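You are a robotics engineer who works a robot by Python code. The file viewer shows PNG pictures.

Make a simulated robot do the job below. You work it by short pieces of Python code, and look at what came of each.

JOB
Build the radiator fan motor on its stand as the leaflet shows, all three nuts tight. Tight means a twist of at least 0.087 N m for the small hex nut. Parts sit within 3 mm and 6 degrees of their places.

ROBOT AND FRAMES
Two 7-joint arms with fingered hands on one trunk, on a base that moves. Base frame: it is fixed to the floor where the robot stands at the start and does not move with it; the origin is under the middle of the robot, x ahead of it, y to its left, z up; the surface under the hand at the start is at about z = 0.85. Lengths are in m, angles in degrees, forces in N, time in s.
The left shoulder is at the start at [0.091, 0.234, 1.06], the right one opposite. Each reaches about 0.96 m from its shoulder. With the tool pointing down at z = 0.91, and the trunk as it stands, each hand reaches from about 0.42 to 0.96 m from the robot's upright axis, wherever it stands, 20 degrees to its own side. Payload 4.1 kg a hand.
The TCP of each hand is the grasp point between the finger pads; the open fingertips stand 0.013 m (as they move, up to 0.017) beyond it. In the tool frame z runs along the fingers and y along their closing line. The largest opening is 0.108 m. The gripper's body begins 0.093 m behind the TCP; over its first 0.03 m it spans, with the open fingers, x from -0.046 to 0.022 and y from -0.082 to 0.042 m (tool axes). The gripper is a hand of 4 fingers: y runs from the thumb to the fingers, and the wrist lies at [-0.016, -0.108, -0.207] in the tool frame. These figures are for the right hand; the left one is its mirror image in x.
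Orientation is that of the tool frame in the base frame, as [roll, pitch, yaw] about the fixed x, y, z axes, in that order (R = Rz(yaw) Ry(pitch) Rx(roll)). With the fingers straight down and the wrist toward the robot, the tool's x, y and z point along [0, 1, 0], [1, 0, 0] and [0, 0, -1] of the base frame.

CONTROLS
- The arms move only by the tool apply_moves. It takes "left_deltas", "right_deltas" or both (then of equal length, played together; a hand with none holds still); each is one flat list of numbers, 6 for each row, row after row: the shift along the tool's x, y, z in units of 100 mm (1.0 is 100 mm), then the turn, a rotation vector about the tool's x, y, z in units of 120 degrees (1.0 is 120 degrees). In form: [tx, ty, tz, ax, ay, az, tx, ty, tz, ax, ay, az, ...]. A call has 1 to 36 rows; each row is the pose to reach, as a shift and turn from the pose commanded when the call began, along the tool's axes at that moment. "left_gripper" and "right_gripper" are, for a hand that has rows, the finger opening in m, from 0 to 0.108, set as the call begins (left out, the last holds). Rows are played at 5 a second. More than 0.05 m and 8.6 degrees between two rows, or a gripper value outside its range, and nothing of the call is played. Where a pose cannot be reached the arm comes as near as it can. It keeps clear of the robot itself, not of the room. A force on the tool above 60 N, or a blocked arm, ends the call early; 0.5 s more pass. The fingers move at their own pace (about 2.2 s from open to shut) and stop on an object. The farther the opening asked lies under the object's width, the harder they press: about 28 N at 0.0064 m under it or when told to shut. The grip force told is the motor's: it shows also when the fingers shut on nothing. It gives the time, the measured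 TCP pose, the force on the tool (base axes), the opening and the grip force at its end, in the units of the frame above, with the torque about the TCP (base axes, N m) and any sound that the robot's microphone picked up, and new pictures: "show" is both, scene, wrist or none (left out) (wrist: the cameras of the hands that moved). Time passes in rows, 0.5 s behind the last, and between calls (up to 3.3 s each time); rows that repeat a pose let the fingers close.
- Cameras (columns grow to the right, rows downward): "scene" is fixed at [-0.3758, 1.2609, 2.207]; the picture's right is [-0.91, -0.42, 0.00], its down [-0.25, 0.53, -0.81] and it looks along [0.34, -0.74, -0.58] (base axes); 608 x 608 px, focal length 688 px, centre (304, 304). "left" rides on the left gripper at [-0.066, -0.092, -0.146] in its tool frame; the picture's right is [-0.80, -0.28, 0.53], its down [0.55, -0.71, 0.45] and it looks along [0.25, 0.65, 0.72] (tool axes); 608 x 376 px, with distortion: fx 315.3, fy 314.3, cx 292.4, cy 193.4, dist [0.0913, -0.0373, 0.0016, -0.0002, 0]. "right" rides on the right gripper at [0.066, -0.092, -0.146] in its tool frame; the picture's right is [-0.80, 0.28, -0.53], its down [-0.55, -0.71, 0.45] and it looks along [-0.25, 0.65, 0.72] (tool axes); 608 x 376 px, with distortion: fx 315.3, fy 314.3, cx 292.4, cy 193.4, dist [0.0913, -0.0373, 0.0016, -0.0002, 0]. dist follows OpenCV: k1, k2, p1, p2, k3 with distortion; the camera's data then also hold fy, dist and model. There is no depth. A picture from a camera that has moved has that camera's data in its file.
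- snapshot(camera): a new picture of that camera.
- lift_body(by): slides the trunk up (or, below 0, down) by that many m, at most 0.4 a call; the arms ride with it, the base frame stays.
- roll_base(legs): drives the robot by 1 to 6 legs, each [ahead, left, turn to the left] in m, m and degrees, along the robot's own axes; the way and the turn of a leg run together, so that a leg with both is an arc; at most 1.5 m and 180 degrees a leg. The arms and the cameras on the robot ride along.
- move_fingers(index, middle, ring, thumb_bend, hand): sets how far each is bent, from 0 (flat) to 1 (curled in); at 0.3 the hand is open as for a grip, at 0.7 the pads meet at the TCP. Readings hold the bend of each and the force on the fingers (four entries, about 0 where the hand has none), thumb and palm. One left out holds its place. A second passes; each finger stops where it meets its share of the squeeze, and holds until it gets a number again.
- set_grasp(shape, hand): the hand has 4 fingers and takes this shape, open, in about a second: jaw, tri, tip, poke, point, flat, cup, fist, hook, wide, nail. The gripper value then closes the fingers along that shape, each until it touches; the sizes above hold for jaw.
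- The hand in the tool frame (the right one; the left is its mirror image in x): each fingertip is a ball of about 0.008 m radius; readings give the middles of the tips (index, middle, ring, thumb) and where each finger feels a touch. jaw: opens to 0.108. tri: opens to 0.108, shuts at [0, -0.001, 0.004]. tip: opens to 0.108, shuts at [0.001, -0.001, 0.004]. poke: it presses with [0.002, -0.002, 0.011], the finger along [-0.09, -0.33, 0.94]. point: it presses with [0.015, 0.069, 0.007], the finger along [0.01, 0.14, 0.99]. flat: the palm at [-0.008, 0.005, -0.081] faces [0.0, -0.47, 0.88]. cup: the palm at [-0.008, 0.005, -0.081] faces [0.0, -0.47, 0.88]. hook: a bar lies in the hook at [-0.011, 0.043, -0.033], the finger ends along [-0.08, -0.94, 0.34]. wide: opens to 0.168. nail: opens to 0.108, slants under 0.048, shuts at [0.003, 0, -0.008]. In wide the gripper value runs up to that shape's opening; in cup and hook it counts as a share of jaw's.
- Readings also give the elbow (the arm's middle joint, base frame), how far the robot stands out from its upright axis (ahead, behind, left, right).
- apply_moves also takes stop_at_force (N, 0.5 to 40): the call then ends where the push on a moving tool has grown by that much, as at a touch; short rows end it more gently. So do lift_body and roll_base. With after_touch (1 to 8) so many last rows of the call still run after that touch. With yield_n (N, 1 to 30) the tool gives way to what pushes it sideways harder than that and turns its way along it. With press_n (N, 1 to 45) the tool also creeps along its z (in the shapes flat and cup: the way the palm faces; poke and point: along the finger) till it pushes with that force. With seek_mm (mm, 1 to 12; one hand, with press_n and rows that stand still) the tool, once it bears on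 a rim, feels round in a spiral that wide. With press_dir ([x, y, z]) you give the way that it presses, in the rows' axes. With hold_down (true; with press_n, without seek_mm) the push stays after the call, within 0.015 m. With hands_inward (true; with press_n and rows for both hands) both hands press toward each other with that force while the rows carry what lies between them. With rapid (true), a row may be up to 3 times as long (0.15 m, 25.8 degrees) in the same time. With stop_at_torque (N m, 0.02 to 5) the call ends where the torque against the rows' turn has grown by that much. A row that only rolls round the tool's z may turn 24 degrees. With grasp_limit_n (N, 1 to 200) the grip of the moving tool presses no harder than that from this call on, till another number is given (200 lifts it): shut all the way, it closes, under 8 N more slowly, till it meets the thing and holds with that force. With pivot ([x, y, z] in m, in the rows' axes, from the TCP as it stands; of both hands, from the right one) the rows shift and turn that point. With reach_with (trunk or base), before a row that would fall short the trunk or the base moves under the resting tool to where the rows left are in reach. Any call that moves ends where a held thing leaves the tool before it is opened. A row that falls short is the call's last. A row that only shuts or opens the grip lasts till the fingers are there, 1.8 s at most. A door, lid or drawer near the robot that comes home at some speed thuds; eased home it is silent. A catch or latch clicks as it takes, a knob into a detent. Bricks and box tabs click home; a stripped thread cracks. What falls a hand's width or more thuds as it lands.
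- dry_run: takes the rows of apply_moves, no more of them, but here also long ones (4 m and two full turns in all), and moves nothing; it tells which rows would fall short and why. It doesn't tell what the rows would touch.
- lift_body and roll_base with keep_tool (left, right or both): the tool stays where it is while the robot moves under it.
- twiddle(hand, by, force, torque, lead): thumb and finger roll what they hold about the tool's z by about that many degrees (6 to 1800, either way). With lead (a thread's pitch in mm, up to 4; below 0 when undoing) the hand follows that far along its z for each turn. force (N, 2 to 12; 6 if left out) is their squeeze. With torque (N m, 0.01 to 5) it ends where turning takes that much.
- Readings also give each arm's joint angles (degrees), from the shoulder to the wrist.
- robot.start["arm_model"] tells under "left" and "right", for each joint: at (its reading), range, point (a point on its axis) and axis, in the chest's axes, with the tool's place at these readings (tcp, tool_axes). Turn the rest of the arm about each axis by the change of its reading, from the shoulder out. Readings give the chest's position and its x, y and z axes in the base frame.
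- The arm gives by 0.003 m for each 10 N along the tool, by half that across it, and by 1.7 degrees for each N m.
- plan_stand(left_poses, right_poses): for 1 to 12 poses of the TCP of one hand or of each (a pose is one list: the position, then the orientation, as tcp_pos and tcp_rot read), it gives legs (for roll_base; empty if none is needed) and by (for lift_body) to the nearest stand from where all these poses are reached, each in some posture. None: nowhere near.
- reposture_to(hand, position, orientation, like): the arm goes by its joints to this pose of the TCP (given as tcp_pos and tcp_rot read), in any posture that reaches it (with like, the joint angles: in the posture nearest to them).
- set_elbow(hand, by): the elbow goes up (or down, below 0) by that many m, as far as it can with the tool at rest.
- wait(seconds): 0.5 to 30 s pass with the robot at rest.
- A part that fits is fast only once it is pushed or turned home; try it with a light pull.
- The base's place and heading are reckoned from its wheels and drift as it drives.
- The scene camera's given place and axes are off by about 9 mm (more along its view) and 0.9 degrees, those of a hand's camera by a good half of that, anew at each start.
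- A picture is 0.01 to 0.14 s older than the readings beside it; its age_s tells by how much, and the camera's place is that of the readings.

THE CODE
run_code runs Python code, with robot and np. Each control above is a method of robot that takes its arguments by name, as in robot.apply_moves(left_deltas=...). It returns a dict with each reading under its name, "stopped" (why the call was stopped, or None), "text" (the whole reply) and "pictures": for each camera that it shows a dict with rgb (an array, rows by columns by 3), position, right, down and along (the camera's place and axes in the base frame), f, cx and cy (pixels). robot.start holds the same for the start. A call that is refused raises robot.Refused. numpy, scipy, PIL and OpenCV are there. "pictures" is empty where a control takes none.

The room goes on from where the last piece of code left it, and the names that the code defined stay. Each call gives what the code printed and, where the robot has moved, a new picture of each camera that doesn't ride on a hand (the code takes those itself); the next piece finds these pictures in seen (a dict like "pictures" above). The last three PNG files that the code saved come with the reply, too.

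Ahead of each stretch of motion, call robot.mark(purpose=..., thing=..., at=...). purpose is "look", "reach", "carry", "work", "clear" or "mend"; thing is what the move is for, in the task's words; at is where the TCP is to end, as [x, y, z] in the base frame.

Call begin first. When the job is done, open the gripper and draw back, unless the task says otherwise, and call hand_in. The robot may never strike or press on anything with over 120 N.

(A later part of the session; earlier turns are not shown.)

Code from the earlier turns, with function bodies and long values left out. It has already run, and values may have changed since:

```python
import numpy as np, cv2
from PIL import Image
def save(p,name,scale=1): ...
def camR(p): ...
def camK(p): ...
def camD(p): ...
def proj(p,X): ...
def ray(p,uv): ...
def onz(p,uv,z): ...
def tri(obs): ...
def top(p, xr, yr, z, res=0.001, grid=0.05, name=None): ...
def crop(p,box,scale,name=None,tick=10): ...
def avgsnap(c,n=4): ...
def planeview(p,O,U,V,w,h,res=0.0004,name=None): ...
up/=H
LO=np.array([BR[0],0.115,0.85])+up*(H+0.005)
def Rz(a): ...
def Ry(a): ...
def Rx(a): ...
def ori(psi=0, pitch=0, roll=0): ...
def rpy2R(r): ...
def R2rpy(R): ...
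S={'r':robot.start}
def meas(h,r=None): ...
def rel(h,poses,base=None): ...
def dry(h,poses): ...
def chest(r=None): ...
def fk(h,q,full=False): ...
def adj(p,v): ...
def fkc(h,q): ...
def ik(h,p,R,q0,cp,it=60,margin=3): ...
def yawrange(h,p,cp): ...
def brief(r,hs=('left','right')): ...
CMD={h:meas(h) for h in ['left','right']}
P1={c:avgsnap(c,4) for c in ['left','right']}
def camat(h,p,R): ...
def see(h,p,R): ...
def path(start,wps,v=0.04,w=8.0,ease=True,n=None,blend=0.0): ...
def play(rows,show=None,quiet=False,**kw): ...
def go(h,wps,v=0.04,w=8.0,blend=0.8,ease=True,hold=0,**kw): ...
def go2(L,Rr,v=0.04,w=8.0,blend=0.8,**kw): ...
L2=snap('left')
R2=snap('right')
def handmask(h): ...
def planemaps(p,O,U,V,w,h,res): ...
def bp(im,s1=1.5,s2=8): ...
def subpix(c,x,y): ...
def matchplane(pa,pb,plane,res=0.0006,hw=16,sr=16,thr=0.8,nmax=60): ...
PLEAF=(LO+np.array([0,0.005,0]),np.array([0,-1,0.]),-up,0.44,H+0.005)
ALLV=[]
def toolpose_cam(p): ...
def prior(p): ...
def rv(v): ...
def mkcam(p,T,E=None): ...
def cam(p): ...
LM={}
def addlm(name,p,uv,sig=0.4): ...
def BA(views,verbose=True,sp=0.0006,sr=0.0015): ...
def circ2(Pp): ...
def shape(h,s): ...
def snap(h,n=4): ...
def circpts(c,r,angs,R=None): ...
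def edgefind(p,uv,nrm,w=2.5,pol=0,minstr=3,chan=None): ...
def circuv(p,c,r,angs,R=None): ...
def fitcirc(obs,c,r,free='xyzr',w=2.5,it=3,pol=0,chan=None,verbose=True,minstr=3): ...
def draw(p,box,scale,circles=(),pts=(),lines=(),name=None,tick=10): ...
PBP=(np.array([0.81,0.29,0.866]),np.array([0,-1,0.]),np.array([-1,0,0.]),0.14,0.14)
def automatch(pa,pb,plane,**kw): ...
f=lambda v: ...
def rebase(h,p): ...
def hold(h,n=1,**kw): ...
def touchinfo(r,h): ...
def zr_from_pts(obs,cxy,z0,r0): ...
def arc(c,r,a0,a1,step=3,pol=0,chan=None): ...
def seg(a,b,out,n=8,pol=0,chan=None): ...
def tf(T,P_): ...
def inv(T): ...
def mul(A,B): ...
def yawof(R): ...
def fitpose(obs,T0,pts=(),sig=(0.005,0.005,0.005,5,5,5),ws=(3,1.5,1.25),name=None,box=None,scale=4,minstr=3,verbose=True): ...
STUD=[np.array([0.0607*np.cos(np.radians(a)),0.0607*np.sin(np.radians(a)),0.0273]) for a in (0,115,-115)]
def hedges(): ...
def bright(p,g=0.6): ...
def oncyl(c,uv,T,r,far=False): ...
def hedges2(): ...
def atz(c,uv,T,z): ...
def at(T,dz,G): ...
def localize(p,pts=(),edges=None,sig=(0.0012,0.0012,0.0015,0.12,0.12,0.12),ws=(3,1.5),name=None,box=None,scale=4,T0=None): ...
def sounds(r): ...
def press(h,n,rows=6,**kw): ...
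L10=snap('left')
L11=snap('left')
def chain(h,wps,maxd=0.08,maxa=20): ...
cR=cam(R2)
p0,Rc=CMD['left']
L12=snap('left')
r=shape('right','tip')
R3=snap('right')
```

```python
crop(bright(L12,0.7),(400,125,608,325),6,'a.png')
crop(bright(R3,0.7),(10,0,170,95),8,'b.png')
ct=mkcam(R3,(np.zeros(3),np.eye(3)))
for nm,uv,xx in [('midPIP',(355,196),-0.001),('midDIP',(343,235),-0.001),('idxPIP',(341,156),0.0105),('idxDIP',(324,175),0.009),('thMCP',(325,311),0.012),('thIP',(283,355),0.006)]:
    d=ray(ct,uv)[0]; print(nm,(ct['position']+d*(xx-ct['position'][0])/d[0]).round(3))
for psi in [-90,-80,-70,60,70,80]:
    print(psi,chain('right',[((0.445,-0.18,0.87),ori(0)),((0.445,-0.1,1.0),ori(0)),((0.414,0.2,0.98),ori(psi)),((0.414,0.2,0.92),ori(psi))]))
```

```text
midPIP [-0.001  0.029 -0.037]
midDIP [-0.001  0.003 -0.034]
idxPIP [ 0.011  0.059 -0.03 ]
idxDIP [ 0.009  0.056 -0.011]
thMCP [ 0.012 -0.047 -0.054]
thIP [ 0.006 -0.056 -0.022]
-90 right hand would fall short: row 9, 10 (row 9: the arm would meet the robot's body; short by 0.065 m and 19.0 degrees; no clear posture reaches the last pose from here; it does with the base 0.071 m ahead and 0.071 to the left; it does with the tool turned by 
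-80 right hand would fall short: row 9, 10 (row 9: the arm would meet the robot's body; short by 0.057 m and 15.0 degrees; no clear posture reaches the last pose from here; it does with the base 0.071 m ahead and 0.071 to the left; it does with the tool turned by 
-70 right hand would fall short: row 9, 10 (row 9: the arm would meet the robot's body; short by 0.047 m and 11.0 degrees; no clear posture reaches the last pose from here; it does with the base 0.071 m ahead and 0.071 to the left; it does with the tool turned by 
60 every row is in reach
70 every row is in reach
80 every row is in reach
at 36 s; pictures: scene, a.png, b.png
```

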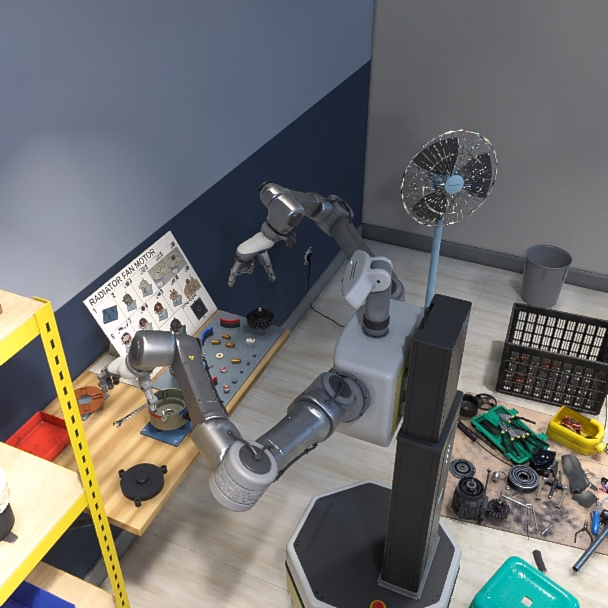

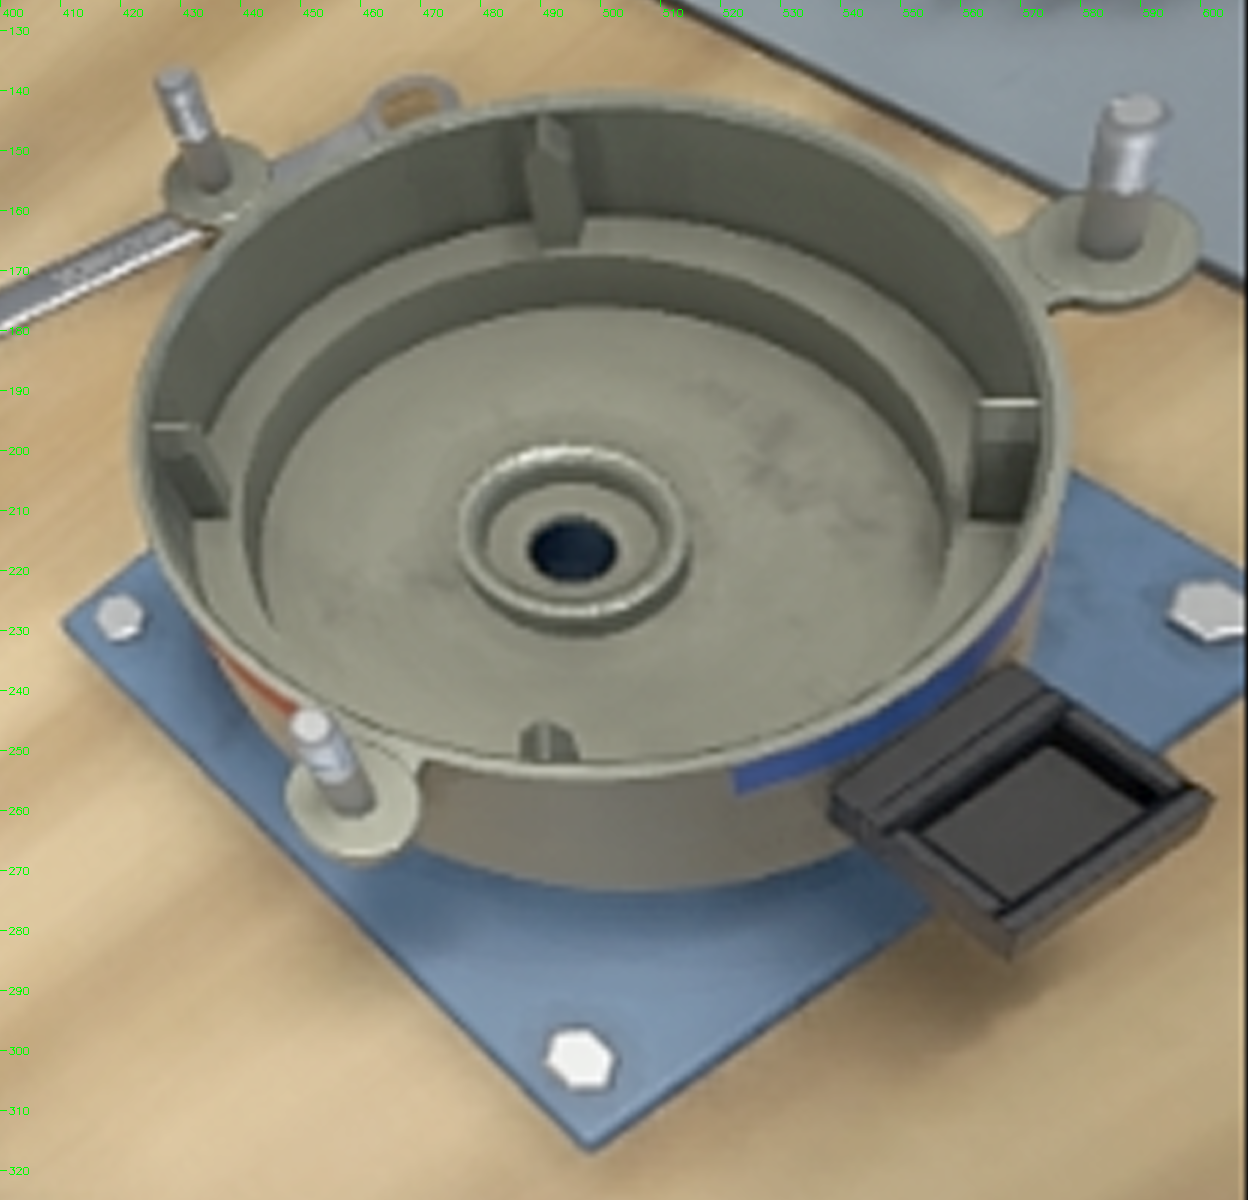

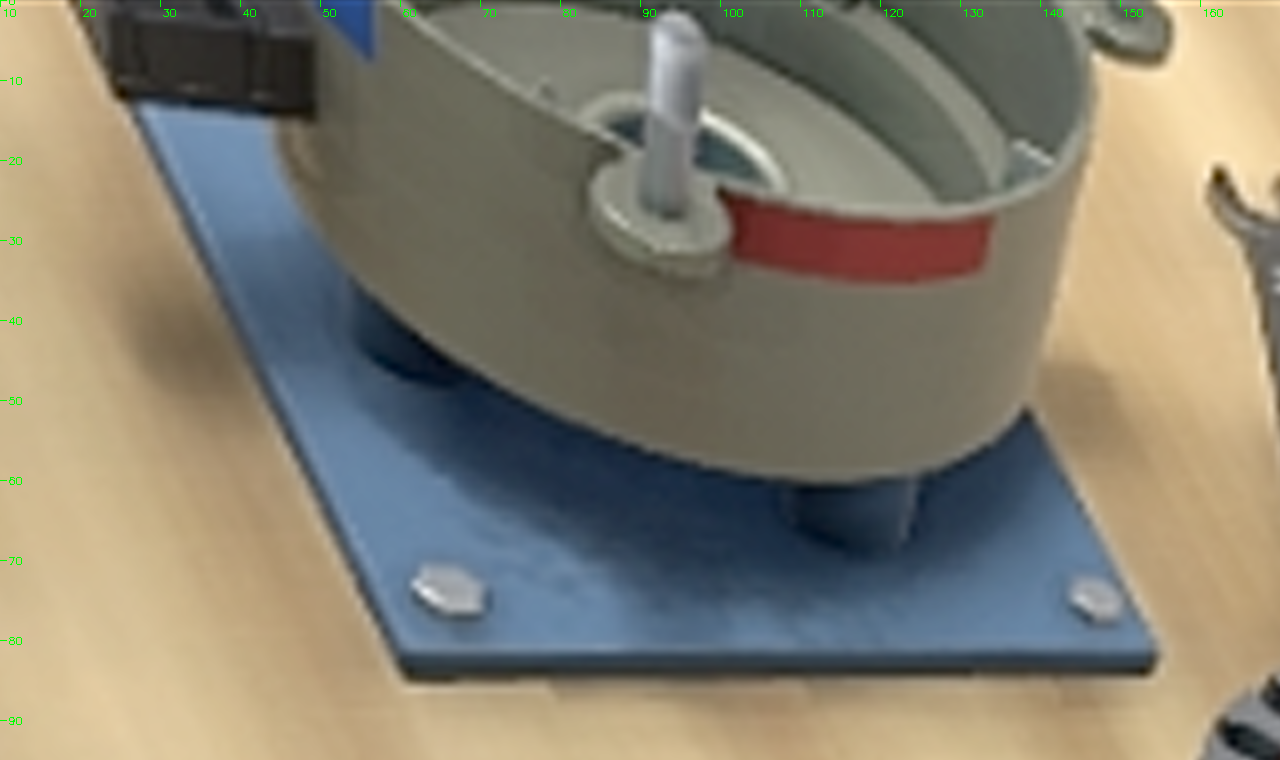

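```python
ALLV+= [L12,R3]
L12['mask']=handmask('left')
for n,uv in [('cBL',(410.2,228.5)),('cFL',(498.3,317)),('bBL',(420,227.5)),('bFL',(496.7,301.2)),('bFR',(601.5,226.3)),('s0',(429.2,137.8)),('sL',(451.8,245.2)),('sR',(589,143.2)),('lR',(585,165)),('matFL',(473.8,106.8))]: addlm(n,L12,uv)
for n,uv in [('bFR',(65.8,73.4)),('bBR',(147.0,74.6)),('cBR',(154.8,81.3)),('sR',(94.0,3.2)),('lR',(92.8,25))]: addlm(n,R3,uv)
addlm('bFR',R2,(65.5,73.5))
print(automatch(L12,L2,PLEAF,nmax=12),automatch(L12,R3,PLEAF,nmax=12),automatch(R2,R3,PLEAF,nmax=12),automatch(L12,L2,PBP,nmax=12,hw=14,sr=10))
BA(ALLV)
for n in ['sR','lR','bFR','bFL','bBL','bBR','postF']: t=LM[n]; print(n,t['X'].round(4),[np.round(proj(cam(p),t['X'])[0]-uv,1).tolist() for p,uv in t['obs']])
c12,cR3=cam(L12),cam(R3)
xo=fitcirc([(c12,np.r_[-100:-15:3]),(c12,np.r_[15:70:3]),(cR3,np.r_[-100:-60:3]),(cR3,np.r_[-150:-128:3])],(0.4803,0.2008,0.937),0.0518,w=2.5)
TH=fitpose([(c12,[arc((0,0,0),0.0518,-100,-15,3),arc((0,0,0),0.0518,15,70,3),arc((0,0,0),0.0518,130,200,3,-1),arc((0,0,-0.0542),0.0514,110,150,3,0)]),(cR3,[arc((0,0,-0.0542),0.0514,-150,-50,4,0),arc((0,0,0),0.0518,-100,-70,3,-1)])],
   (np.array([0.4803,0.2008,0.937]),Rz(-0.5)),pts=[(c12,STUD[0],(429.2,137.8)),(c12,STUD[1],(451.8,245.2)),(c12,STUD[2],(589,143.2)),(cR3,STUD[2],(94,3.2))],sig=(.005,.005,.005,0.3,0.3,5),name='a.png',box=(400,125,608,325),scale=6)
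for uv in [(429.2,137.8),(451.8,245.2),(589,143.2)]: v=atz(c12,uv,TH,0.0273); print(v.round(4),np.hypot(*v[:2]).round(4),np.degrees(np.arctan2(v[1],v[0])).round(1))
print(chain('right',[((0.445,-0.18,0.87),ori(0)),((0.445,-0.1,1.0),ori(0)),((0.414,0.2,0.98),ori(90)),((0.414,0.2,0.92),ori(90))]))
```

```text
11 12 12 12
rms 0.33999739610292223
left rot [ 0.16  0.15 -0.17] pos [ 2.  -0.6  4.9] +- [0.13 0.12 0.13] [0.7 0.8 0.8]
right rot [ 0.16  0.2  -0.29] pos [2.7 0.2 2.3] +- [0.16 0.14 0.13] [1.  0.9 1. ]
0 left 49 [-0.01  0.   -0.01] [ 0.3 -0.2  0.4] read [-0.3 -0.5 -0.7] cam [-0.3  0.9 -0.2]
1 left 65 [-0.03  0.04 -0.04] [-0.5 -0.4 -0.1] read [0.1 0.1 0.8] cam [ 0.8  0.7 -0.7]
2 left 88 [-0.04 -0.02  0.07] [0.4 0.2 0. ] read [ 0.3 -0.3 -0.1] cam [-1.1 -0.1  0. ]
3 right 39 [ 0.03 -0.01 -0.07] [ 0.1 -0.1  0.2] read [-0.1  1.  -0.9] cam [-0.  -0.7  0.6]
4 right 21 [ 0.01 -0.01  0.  ] [0.1 0.1 0.1] read [-0.3  0.7  0.1] cam [ 0.1 -0.9 -0.3]
5 right 84 [-0.04  0.03  0.  ] [-0.1 -0.4 -0.2] read [-0.   1.6 -0.2] cam [ 0.3 -0.8  0.7]
6 left 33 [ 0.02 -0.06 -0.05] [0.3 0.2 0.6] read [ 1.2 -0.7 -0. ] cam [-1.9  0.4 -1.3]
7 left 17 [-0.01  0.    0.02] [-0.1 -0.1  0.4] read [ 0.5 -0.5  0.6] cam [-0.3  0.8 -1.3]
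8 left 12 [-0.01  0.08  0.04] [ 0.   0.3 -1.8] read [ 0.3 -0.2  1.9] cam [-0.4 -0.5  1.8]
9 left 43 [ 0.01  0.02 -0.05] [-0.4 -0.1 -0.1] read [ 0.9  0.3 -0.4] cam [-0.1 -0.   0.6]
10 right 29 [ 0.02 -0.02  0.01] [0.1 0.2 0.1] read [-0.5  0.3 -1.2] cam [ 0.2 -0.8  0.9]
sR [0.4539 0.1459 0.9651] [[0.1, 0.2], [0.4, -0.1]]
lR [0.4538 0.1459 0.9371] [[-0.2, -0.3], [-0.6, 0.2]]
bFR [0.4312 0.1477 0.8599] [[0.1, 0.2], [0.2, -0.0], [0.1, -0.1]]
bFL [0.4314 0.2539 0.8601] [[0.0, -0.1], [0.0, -0.0], [0.0, 0.2]]
bBL [0.5298 0.2531 0.86  ] [[0.2, -0.5], [0.5, -0.1], [-0.4, 0.3], [0.1, 0.1], [-0.1, 0.2], [-0.1, -0.1]]
bBR [0.5292 0.1473 0.8603] [[-0.0, 0.2], [-0.0, -0.2], [0.2, 0.1], [-0.0, -0.2]]
postF [0.4441 0.2009 0.8836] [[-0.1, -0.2], [-0.3, 0.1]]
circle [0.4811 0.2003 0.9352 0.0511] n [12, 8, 14, 8] med 0.14
pose [0.4797 0.2012 0.9362] yaw 0.06 zaxis [-0.74 -0.52] n 103 med px 0.36 sd [0.07 0.07 0.15] [0.15 0.17 0.22]
[ 0.0625 -0.0013  0.0273] 0.0625 -1.2
[-0.0233  0.0552  0.0273] 0.06 112.9
[-0.0245 -0.0565  0.0273] 0.0616 -113.4
right hand would fall short: row 9, 10 (row 9: joint 7 at its end (1 is at the shoulder); short by 0.012 m and 5.0 degrees; another posture of the arm reaches the last pose; with reach_with the robot looks for a place from which the rows are in reach)
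at 38 s; pictures: scene, a.png
```

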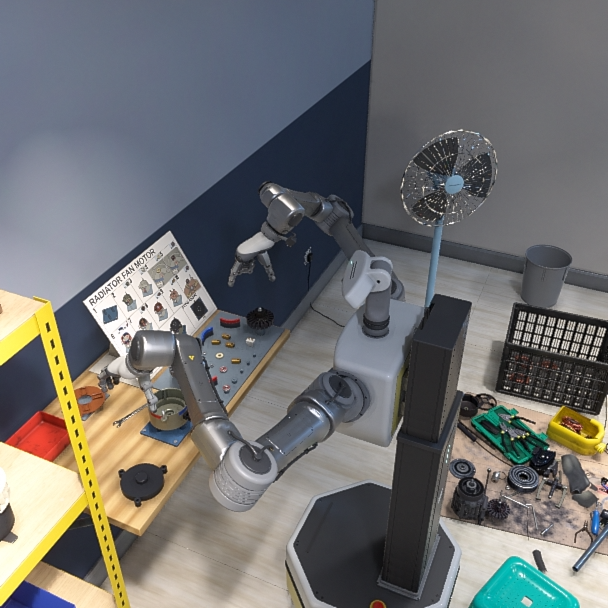

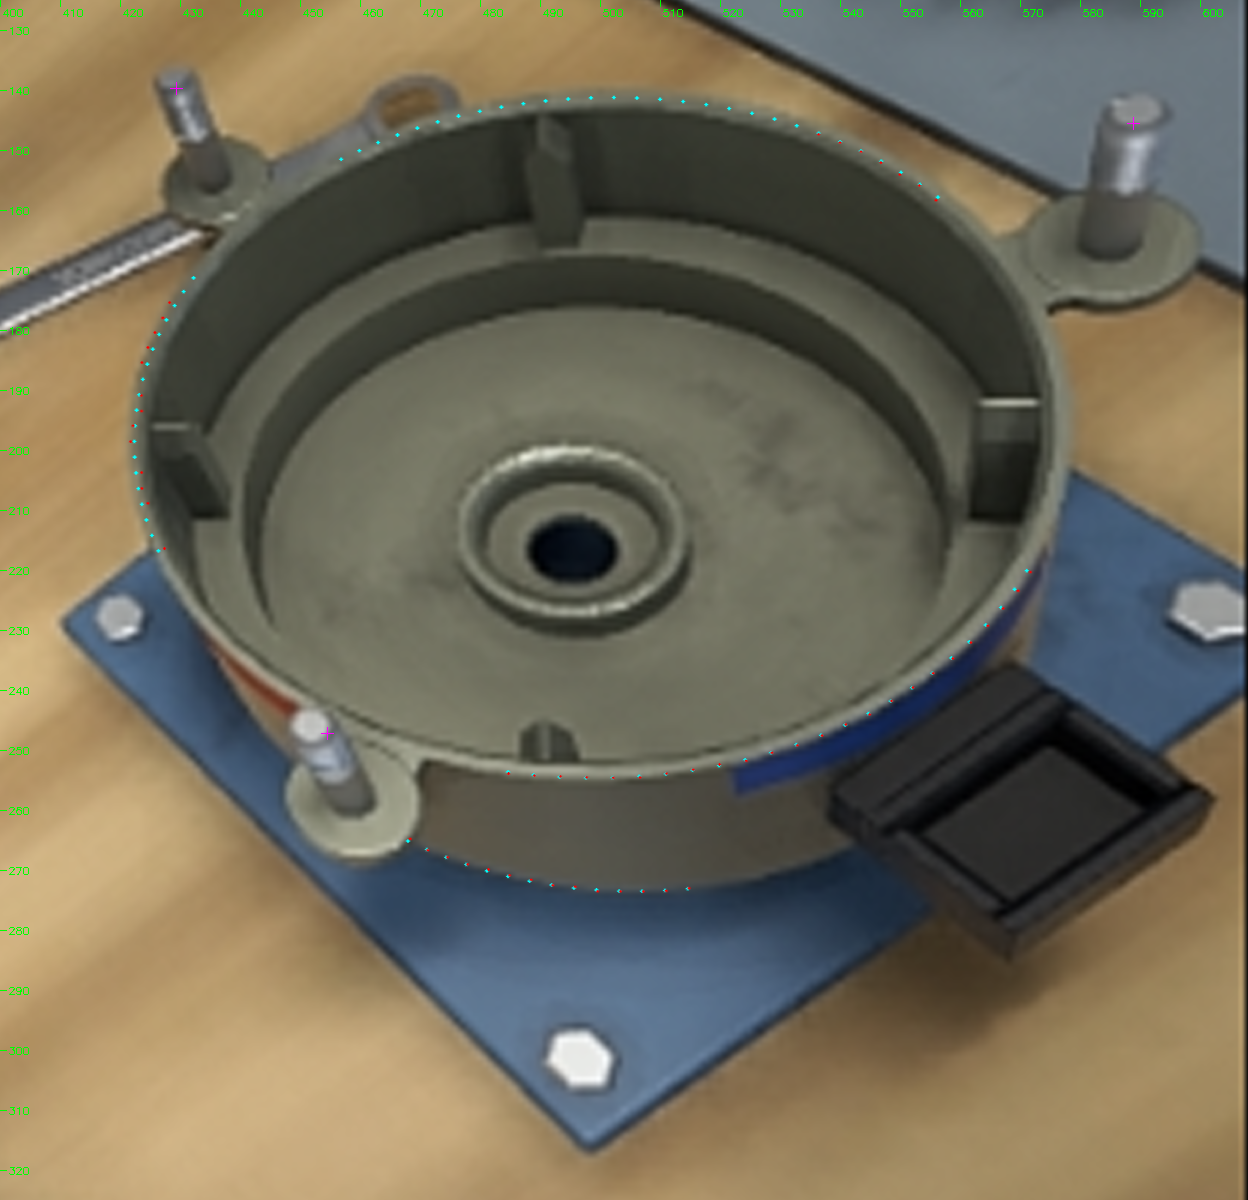

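```python
for pit,ro in [(0,10),(0,-10),(0,-15),(8,0),(-8,0)]:
    print(pit,ro,chain('right',[((0.445,-0.18,0.87),ori(0,pit,ro)),((0.445,-0.1,1.0),ori(0,pit,ro)),((0.414,0.2,0.98),ori(92,pit,ro)),((0.414,0.2,0.92),ori(92,pit,ro))])[:140])
SW=np.array([onz(c12,uv,0.9651)[0] for uv in [(429.2,137.8),(451.8,245.2),(589,143.2)]]); print(SW.round(4),circ2(SW))
LW=np.array([onz(c12,uv,0.9371)[0] for uv in [(435.2,154.5),(458.5,257.5),(585,165)]]); print(LW.round(4),circ2(LW))
for z in [0.912,0.916,0.92,0.924]:
    q=onz(c12,[(569,235),(602.3,258),(568.5,279.5),(538,254.5)],z); print(z,q.round(4).tolist(),q.mean(0).round(4))
print(tri([(c12,(602.3,258)),(cR3,(23.2,2.0))]),tri([(c12,(569,235)),(cR3,(49.5,4.0))]))
print('rib tops',onz(c12,[(425,196),(431.5,196),(563,192),(573,192)],0.934).round(4))
```

```text
0 10 right hand would fall short: row 10, 11 (row 10: joint 7 at its end (1 is at the shoulder); short by 0.036 m and 11.0 degrees; another postu
0 -10 right hand would fall short: row 10, 11 (row 10: joint 7 at its end (1 is at the shoulder); short by 0.017 m and 5.0 degrees; another postur
0 -15 right hand would fall short: row 10, 11 (row 10: joint 7 at its end (1 is at the shoulder); short by 0.011 m and 3.0 degrees; another postur
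8 0 right hand would fall short: row 10, 11 (row 10: joint 7 at its end (1 is at the shoulder); short by 0.021 m and 7.0 degrees; another postur
-8 0 right hand would fall short: row 10, 11 (row 10: joint 7 at its end (1 is at the shoulder); short by 0.033 m and 10.0 degrees; another postu
[[0.5413 0.2    0.9651]
 [0.4554 0.2563 0.9651]
 [0.4541 0.1458 0.9651]] (array([0.48034255, 0.20076121]), np.float64(0.060915280263144606), np.float64(5.226174173776803e-16))
[[0.5416 0.2004 0.9371]
 [0.455  0.2566 0.9371]
 [0.4535 0.146  0.9371]] (array([0.4804124, 0.2009497]), np.float64(0.06115749032216382), np.float64(4.0049702312882464e-16))
0.912 [[0.4291, 0.186, 0.912], [0.4061, 0.1865, 0.912], [0.4072, 0.2124, 0.912], [0.4306, 0.2113, 0.912]] [0.4183 0.1991 0.912 ]
0.916 [[0.4282, 0.1873, 0.916], [0.4056, 0.1878, 0.916], [0.4067, 0.2134, 0.916], [0.4297, 0.2123, 0.916]] [0.4176 0.2002 0.916 ]
0.92 [[0.4274, 0.1887, 0.92], [0.405, 0.1891, 0.92], [0.4061, 0.2144, 0.92], [0.4289, 0.2133, 0.92]] [0.4168 0.2013 0.92  ]
0.924 [[0.4265, 0.19, 0.924], [0.4045, 0.1904, 0.924], [0.4056, 0.2153, 0.924], [0.428, 0.2142, 0.924]] [0.4161 0.2025 0.924 ]
(array([0.40521834, 0.18902061, 0.91982876]), [array([-0.2, -0.2]), array([-0.2, -0. ])]) (array([0.42776712, 0.18896585, 0.92130918]), [array([-0.8, -0.7]), array([-0.7, -0. ])])
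rib tops [[0.5161 0.2359 0.934 ]
 [0.512  0.2322 0.934 ]
 [0.4487 0.1696 0.934 ]
 [0.4447 0.166  0.934 ]]
at 41 s; pictures: scene
```

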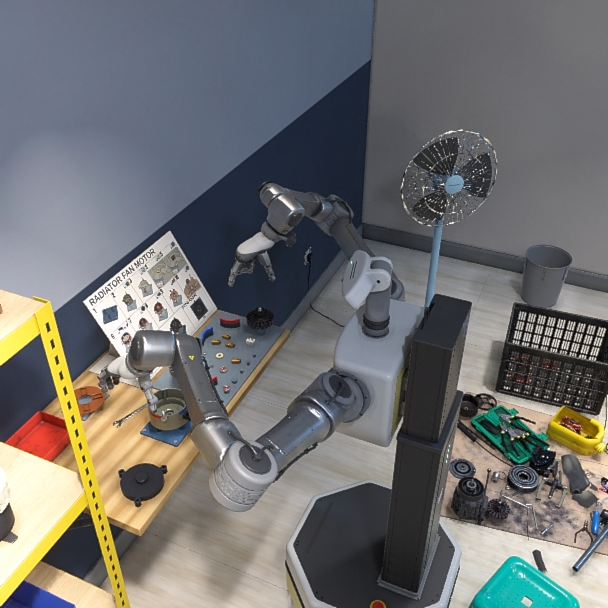

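```python
cp=np.array(S['r']['chest position'])
def yawrange2(h,p,q0,cp=cp):
    q0,e,_=ik(h,p,ori(0),q0,cp,100)
    if e>0.002: return None
    out=[]
    for s in (-1,1):
        q=q0; last=0
        for psi in range(5,230,5):
            q,e,_=ik(h,p,ori(s*psi),q,cp,20,margin=1)
            if e>0.002: break
            last=s*psi
        out.append(last)
    return out
qr=np.array(S['r']['right_joint angles']); qf=qr.copy(); qf[4]+=180; qf[5]*=-1; qf[6]+=180
print(fk('right',qf)[0],R2rpy(fk('right',qf)[1]))
ql=np.array(S['r']['left_joint angles'])
for nm,p in [('socket',(0.414,0.2,0.925)),('front',(0.434,0.2,0.945)),('centre',(0.48,0.2,0.95)),('back',(0.526,0.2,0.945)),('left',(0.48,0.246,0.945)),('blueA',(0.588,-0.068,0.875)),('red2',(0.555,-0.243,0.875)),('red1',(0.452,0.04,0.875)),('brush',(0.52,-0.16,0.86))]:
    print(nm,'now',yawrange2('right',p,qr),'flip',yawrange2('right',p,qf),'left',yawrange2('left',p,ql))
for t in np.linspace(0,1,9): print(fk('right',qr+(qf-qr)*t)[0].round(3))
```

```text
[ 0.53435375 -0.23936439  1.13993631] [179.53538478   0.21777376 125.12612877]
socket now [-85, 75] flip [-95, 195] left None
front now [-80, 75] flip [-85, 180] left None
centre now [-65, 70] flip [-75, 160] left None
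back now [-55, 60] flip [-60, 140] left [-225, 135]
left now [-45, 65] flip [-50, 140] left None
blueA now [-225, 50] flip [-130, 225] left [-225, 130]
red2 now [-225, 40] flip [-135, 225] left [-165, 100]
red1 now [-225, 70] flip [-110, 225] left None
brush now [-225, 50] flip [-130, 225] left [-225, 115]
[ 0.423 -0.192  1.091]
[ 0.336 -0.098  1.169]
[ 0.284 -0.065  1.307]
[ 0.315 -0.089  1.446]
[ 0.42  -0.139  1.516]
[ 0.542 -0.182  1.486]
[ 0.615 -0.206  1.376]
[ 0.608 -0.219  1.243]
[ 0.534 -0.239  1.14 ]
at 41 s; pictures: none, as the robot has not moved
```

```python
pt=np.array([0.46,-0.17,1.09]); Rt=ori(0,8)
qq,e,pts=ik('right',pt,Rt,qf,cp,150); print(qq.round(1),e,pts[3].round(3))
see('right',pt,Rt)
robot.mark(purpose='reach',thing='white plug',at=pt.tolist())
try:
    r=robot.reposture_to(hand='right',position=pt.tolist(),orientation=R2rpy(Rt).tolist(),like=qq.tolist()); S['r']=r; brief(r,['right']); CMD['right']=(pt,Rt)
    R4=snap('right'); save(R4,'r.png',2)
except robot.Refused as ex: print('refused',ex)
```

```text
[  99.7   61.7  -55.5  140.7   79.5 -101.4   98.6] 2.995802653854976e-16 [ 0.333 -0.522  1.204]
right [ 0.46 -0.17  1.09] {'housing': [-369, -102], 'stand': [-236, 130], 'cover': [-912, -78], 'matNL': [-260, 305], 'matNR': [241, 504], 'matFL': [26, 127], 'step3': [288, 48], 'conn': [183, 379], 'washer': [133, 287], 'peg': [48, 387]}
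t=45.0 stopped=None
 right p=[0.4608, -0.1694, 1.0912] rpy=[172.0, -0.1, 90.0] psi=-0.0 F=[0.6, -0.3, 0.0] T=[-0.01, 0.03, -0.01] open=0.1001 gf=0.1 elbow=[0.3359, -0.5212, 1.2025] q=[99.7, 61.5, -54.5, 141.2, 79.9, -102.2, 99.1]
at 45 s; pictures: scene, r.png
```

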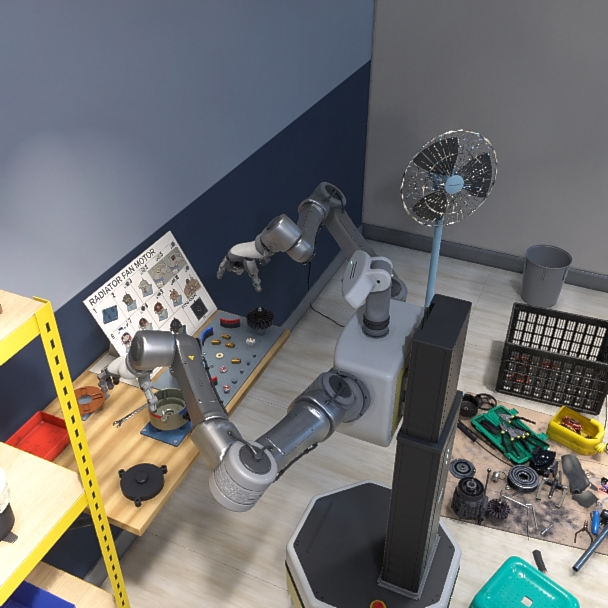

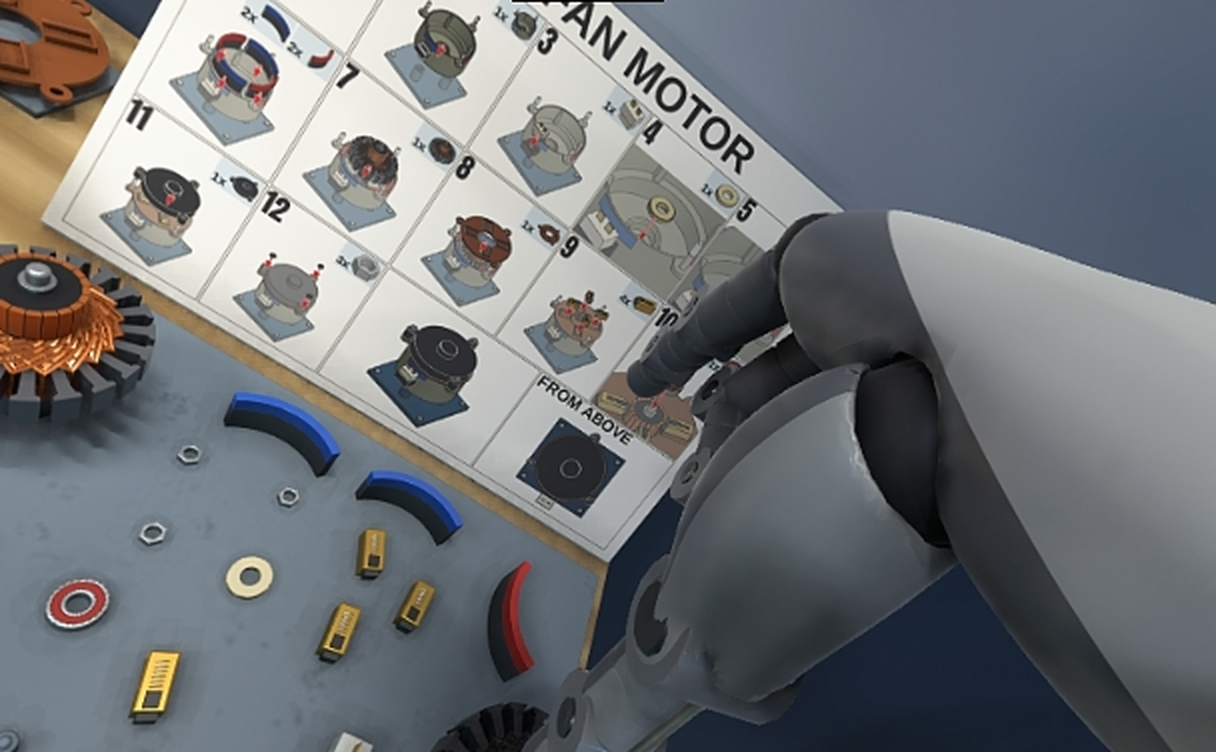

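```python
ALLV.append(R4)
print(automatch(R4,R3,PLEAF,nmax=20),automatch(R4,P1['right'],PLEAF,nmax=12),automatch(R4,L12,PLEAF,nmax=12))
PMAT=(np.array([0.62,0.09,0.851]),np.array([0,-1,0.]),np.array([-1,0,0.]),0.39,0.24)
def blob(p,X,r,pol,z=None,w=3):
    c=cam(p); x_=fitcirc([(c,np.r_[0:360:15])],X,r,free='xyr',pol=pol,w=w,verbose=False); return proj(c,x_[:3])[0],x_
for nm,uv,r_,pol in [('washer',(204,226.5),0.011,-1),('brg1',(154.5,200),0.0095,0)]:
    X=onz(cam(R3),uv,0.854 if nm=='washer' else 0.857)[0]
    for p in (R3,R4):
        u,x_=blob(p,X,r_,pol); addlm(nm,p,u); print(nm,u.round(1),x_.round(4))
BA(ALLV); print(LM['washer']['X'],LM['brg1']['X'])
planeview(cam(R4),LO+np.array([0,-0.08,0]),[0,-1,0],-up,0.28,0.22,0.0002,'a.png')
top(cam(R4),(0.42,0.64),(-0.30,0.08),0.852,res=0.0003,name='b.png');
for psi in [90,100]: print(chain('right',[((0.443,-0.18,0.87),ori(0)),((0.445,-0.1,1.0),ori(0)),((0.414,0.2,0.98),ori(psi)),((0.414,0.2,0.92),ori(psi))]))
```

```text
20 12 11
washer [204.3 226. ] [ 0.5027 -0.0961  0.854   0.0106]
washer [124.6 287.8] [ 0.5023 -0.0978  0.854   0.0106]
brg1 [154.3 202.1] [ 0.4576 -0.0463  0.857   0.0081]
brg1 [ 38.7 301.8] [ 0.4585 -0.0453  0.857   0.01  ]
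rms 0.3143910121538718
left rot [ 0.16  0.15 -0.16] pos [ 2.  -0.6  4.8] +- [0.13 0.12 0.13] [0.7 0.7 0.8]
right rot [ 0.17  0.2  -0.29] pos [2.8 0.  2.1] +- [0.15 0.13 0.12] [1.  0.9 0.9]
0 left 49 [-0.01 -0.   -0.01] [ 0.3 -0.2  0.4] read [-0.3 -0.5 -0.7] cam [-0.3  0.9 -0.2]
1 left 65 [-0.03  0.03 -0.04] [-0.5 -0.4 -0. ] read [0.1 0.1 0.8] cam [ 0.8  0.7 -0.7]
2 left 88 [-0.05 -0.02  0.07] [0.4 0.2 0. ] read [ 0.3 -0.3 -0.1] cam [-1.1 -0.1 -0. ]
3 right 39 [ 0.03 -0.01 -0.07] [ 0.1 -0.3  0.2] read [-0.1  1.1 -0.9] cam [-0.  -0.6  0.5]
4 right 33 [ 0.01 -0.01 -0.  ] [0.1 0.1 0.2] read [-0.3  0.7  0.1] cam [ 0.1 -0.8 -0.4]
5 right 84 [-0.04  0.03 -0.  ] [-0.1 -0.4 -0.2] read [-0.1  1.5 -0.2] cam [ 0.2 -0.8  0.7]
6 left 33 [ 0.02 -0.06 -0.05] [0.4 0.2 0.6] read [ 1.2 -0.7 -0. ] cam [-1.9  0.4 -1.3]
7 left 17 [-0.01  0.    0.02] [-0.1 -0.1  0.4] read [ 0.5 -0.5  0.6] cam [-0.3  0.8 -1.3]
8 left 12 [-0.01  0.08  0.04] [-0.   0.3 -1.9] read [ 0.3 -0.2  1.9] cam [-0.3 -0.5  1.8]
9 left 54 [ 0.01  0.02 -0.05] [-0.4 -0.1 -0.1] read [ 0.8  0.3 -0.4] cam [-0.1  0.   0.6]
10 right 51 [ 0.02 -0.03  0.  ] [0.2 0.2 0.1] read [-0.5  0.3 -1.2] cam [ 0.2 -0.8  0.9]
11 right 45 [0.   0.01 0.02] [-0.1  0.1 -0.1] read [0.6 0.7 0.3] cam [-0.3 -0.9 -0.1]
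[ 0.49912379 -0.0977909   0.86075739] [ 0.4596352  -0.04439012  0.8516908 ]
right hand would fall short: row 1, 2, 3, 4 (row 1: joint 4, 6 at its end (1 is at the shoulder); short by 0.031 m and 1.0 degrees; another posture of the arm reaches the last pose; with reach_with the robot looks for a place from which the rows are in reach)
right hand would fall short: row 1, 2, 3, 4 (row 1: joint 4, 6 at its end (1 is at the shoulder); short by 0.029 m and 1.0 degrees; another posture of the arm reaches the last pose; with reach_with the robot looks for a place from which the rows are in reach)
at 47 s; pictures: scene, a.png, b.png
```

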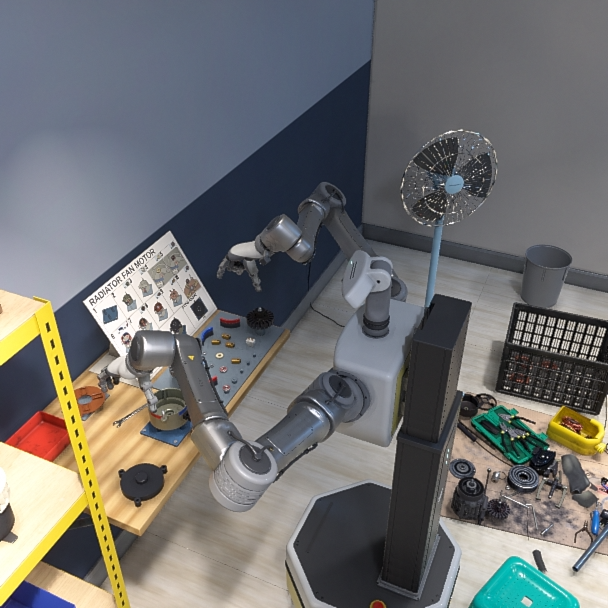

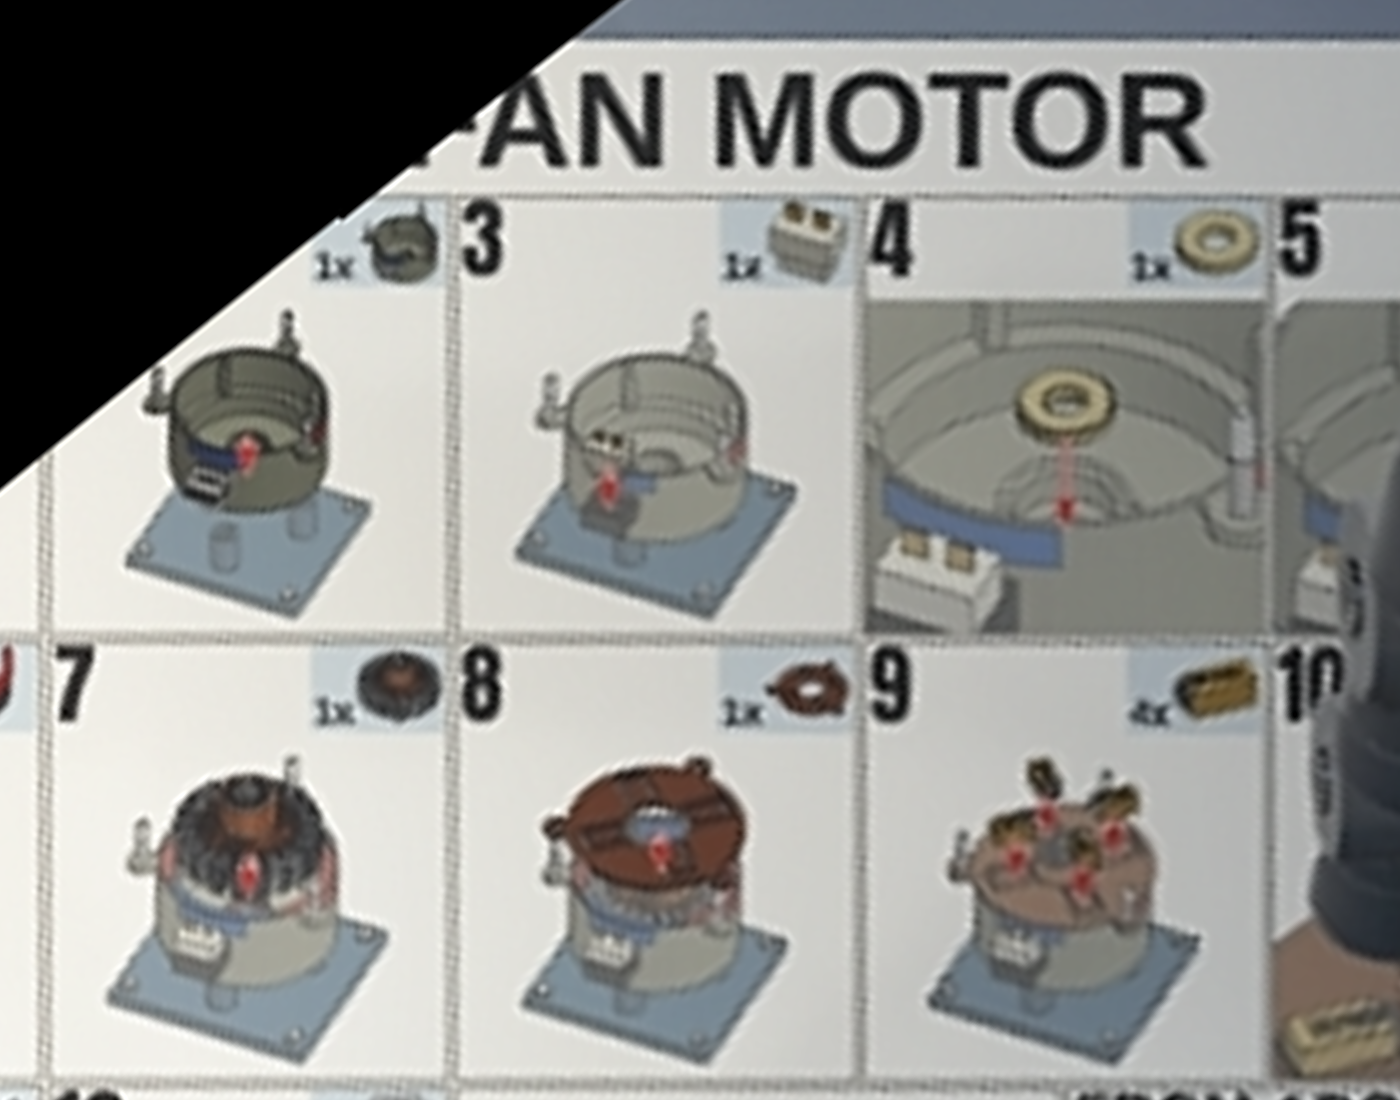

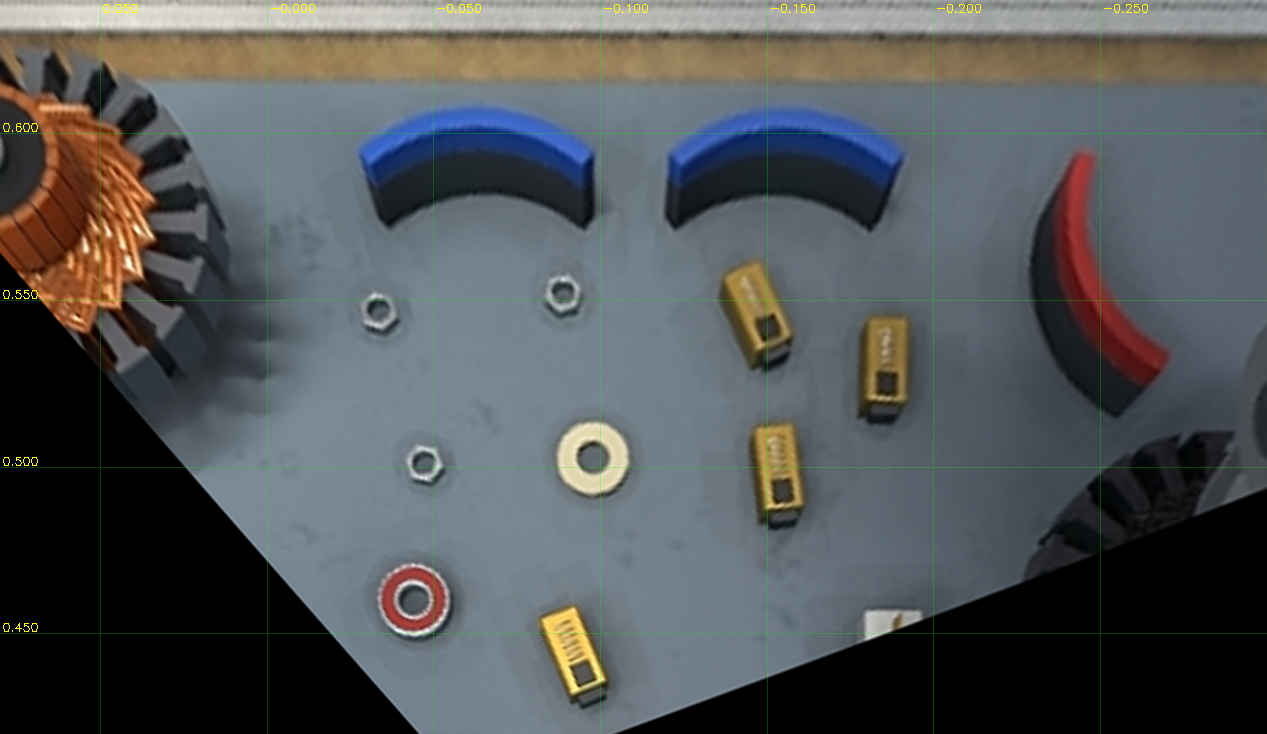

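```python
LM['brg1']['obs']=LM['brg1']['obs'][1:]; LM['brg1']['X']=None
qr=np.array(S['r']['right_joint angles'])
def okset(h,p,q0,cp,psis):
    # continuous sweep from psi=45 (right) / -45 (left)
    s0=60 if h=='right' else -60
    q1,e,_=ik(h,p,ori(s0),q0,cp,80,margin=1); ok={}
    for rng in (range(s0,231,10),range(s0,-231,-10)):
        q=q1
        for psi in rng:
            if h=='right' and psi<-120 or h=='left' and psi>120: break
            q,e,_=ik(h,p,ori(psi),q,cp,14,margin=1); ok[psi]=e<0.002
    ks=sorted(ok); runs=[];st_=None
    for k in ks+[999]:
        if k!=999 and ok[k]:
            st_=k if st_ is None else st_; la=k
        elif st_ is not None: runs.append((st_,la)); st_=None
    return runs
for lift in [0,0.12,0.2,0.28]:
    print('lift',lift)
    for nm,p in [('conn',(0.441,-0.181,0.865)),('connup',(0.441,-0.15,0.97)),('brg2',(0.41,0.03,0.865)),('socket',(0.414,0.2,0.925)),('front',(0.434,0.2,0.945)),('back',(0.526,0.2,0.945)),('left',(0.48,0.246,0.945)),('red2',(0.555,-0.243,0.875))]:
        print('  ',nm,okset('right',p,qr,cp+[0,0,lift],None))
```

```text
lift 0
   conn [(-120, -70), (-50, -50), (60, 230)]
   connup [(-120, -30), (40, 230)]
   brg2 [(-100, 230)]
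   socket [(-90, 190)]
   front [(-80, 180)]
   back [(-60, 140)]
   left [(-50, 140)]
   red2 [(-120, 230)]
lift 0.12
   conn [(-110, -100), (-50, 230)]
   connup [(-120, -70), (-50, -40), (50, 230)]
   brg2 [(-100, -70), (-40, 230)]
   socket [(-80, 200)]
   front [(-80, 190)]
   back [(-60, 140)]
   left [(-40, 140)]
   red2 [(-120, -110), (-80, 230)]
lift 0.2
   conn [(-60, 230)]
   connup [(-120, -80), (-50, 230)]
   brg2 [(-50, 230)]
   socket [(-60, 180)]
   front [(-60, 180)]
   back [(-50, 130)]
   left [(-30, 140)]
   red2 [(-90, 230)]
lift 0.28
   conn [(-80, 230)]
   connup [(-110, -110), (-50, 230)]
   brg2 [(-50, 230)]
   socket [(-40, 170)]
   front [(-50, 160)]
   back [(-40, 130)]
   left [(-20, 130)]
   red2 [(-110, 230)]
at 47 s; pictures: none, as the robot has not moved
```

```python
rebase('right',R4)
robot.mark(purpose='reach',thing='white plug',at=[0.455,-0.18,0.935])
r=go('right',[((0.475,-0.17,1.04),ori(70)),((0.46,-0.175,0.97),ori(150)),((0.455,-0.18,0.935),ori(180))],v=0.03,w=8.3,right_gripper=0.045,hold=1); touchinfo(r,'right')
R5=snap('right'); save(R5,'r.png',2)
```

```text
rebase right [ 0.2 -0.1  0.9] [-0.    0.08  0.04]
t=52.5 stopped=None
 right p=[0.4541, -0.1796, 0.9335] rpy=[179.9, -0.1, -90.0] psi=180.0 F=[0.4, -0.5, -0.7] T=[0.02, -0.01, -0.02] open=0.0443 gf=0.1 elbow=[0.3967, -0.4657, 1.1114] q=[86.8, 46.8, -59.7, 103.6, 136.7, -108.0, -94.0]
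  right joints allow a turn about the tool's z of: [130.0, -90.0]
  meas-cmd right [-0.9  0.4 -1.5] [-0.1  0.1 -0. ]
 tips [[0.0004, 0.0305, 0.0044], [-0.0093, -0.0039, -0.0514], [-0.0268, -0.008, -0.06], [-0.0028, -0.0313, 0.0031]] ff [0.0, 0.1, 0.1, 0.1, 0.0, 0.0] bend [0.53, 0.93, 0.95, 0.54]
at 52 s; pictures: scene, r.png
```

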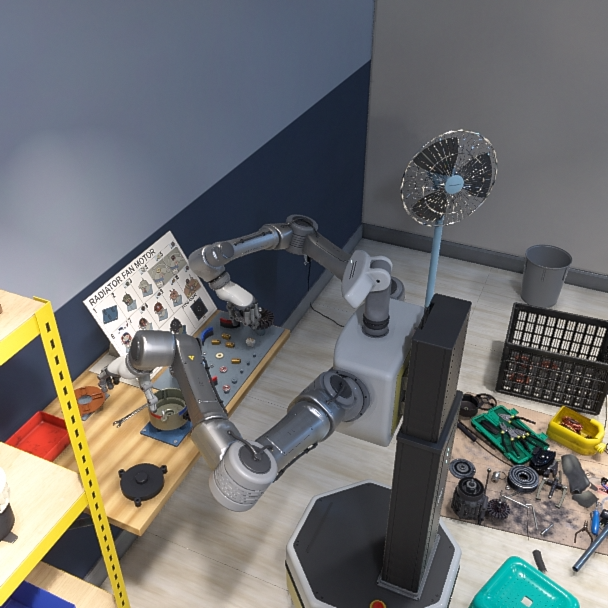

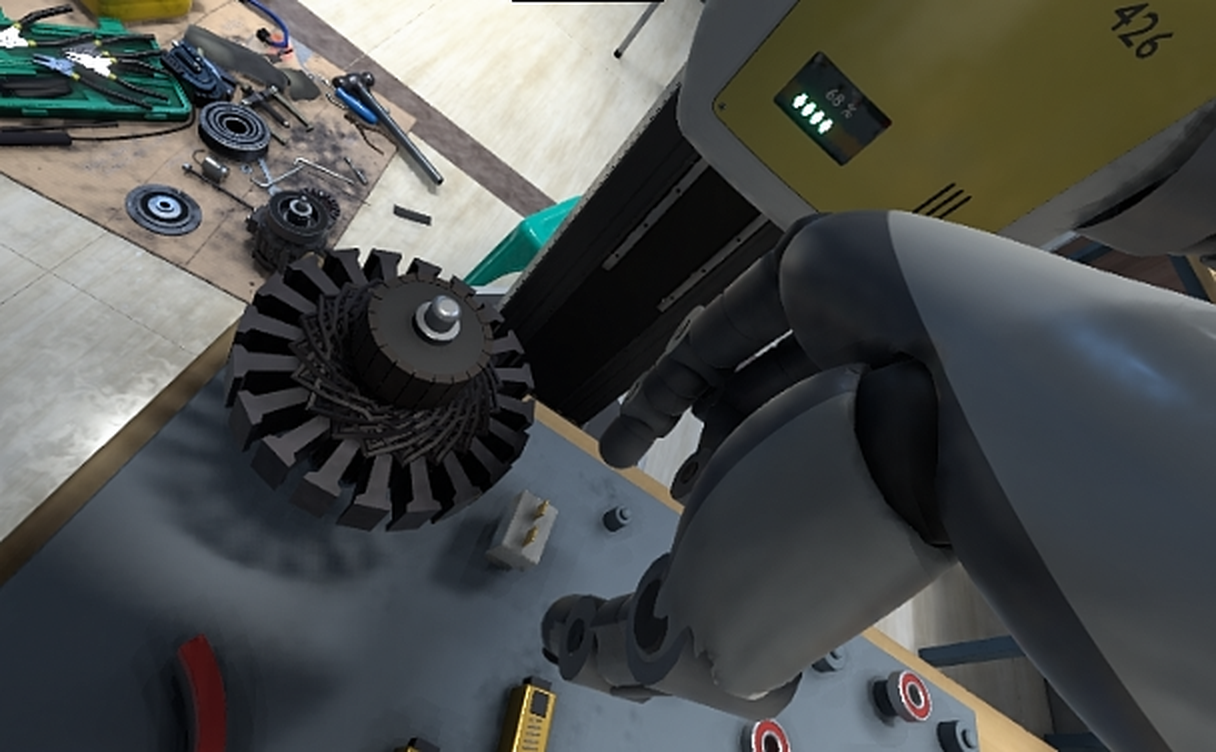

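```python
crop(bright(R5),(230,230,330,300),11,'a.png')
Image.fromarray(np.hstack([crop(bright(R5),(195,135,245,185),10),crop(bright(R3),(230,340,280,390),10),crop(bright(R3),(120,270,170,320),10)])).save('b.png')
Image.fromarray(np.hstack([crop(bright(R5),(425,320,495,376),10),crop(bright(R3),(40,110,110,166),10)])).save('c.png')
```

```text
at 52 s; pictures: a.png, b.png, c.png
```

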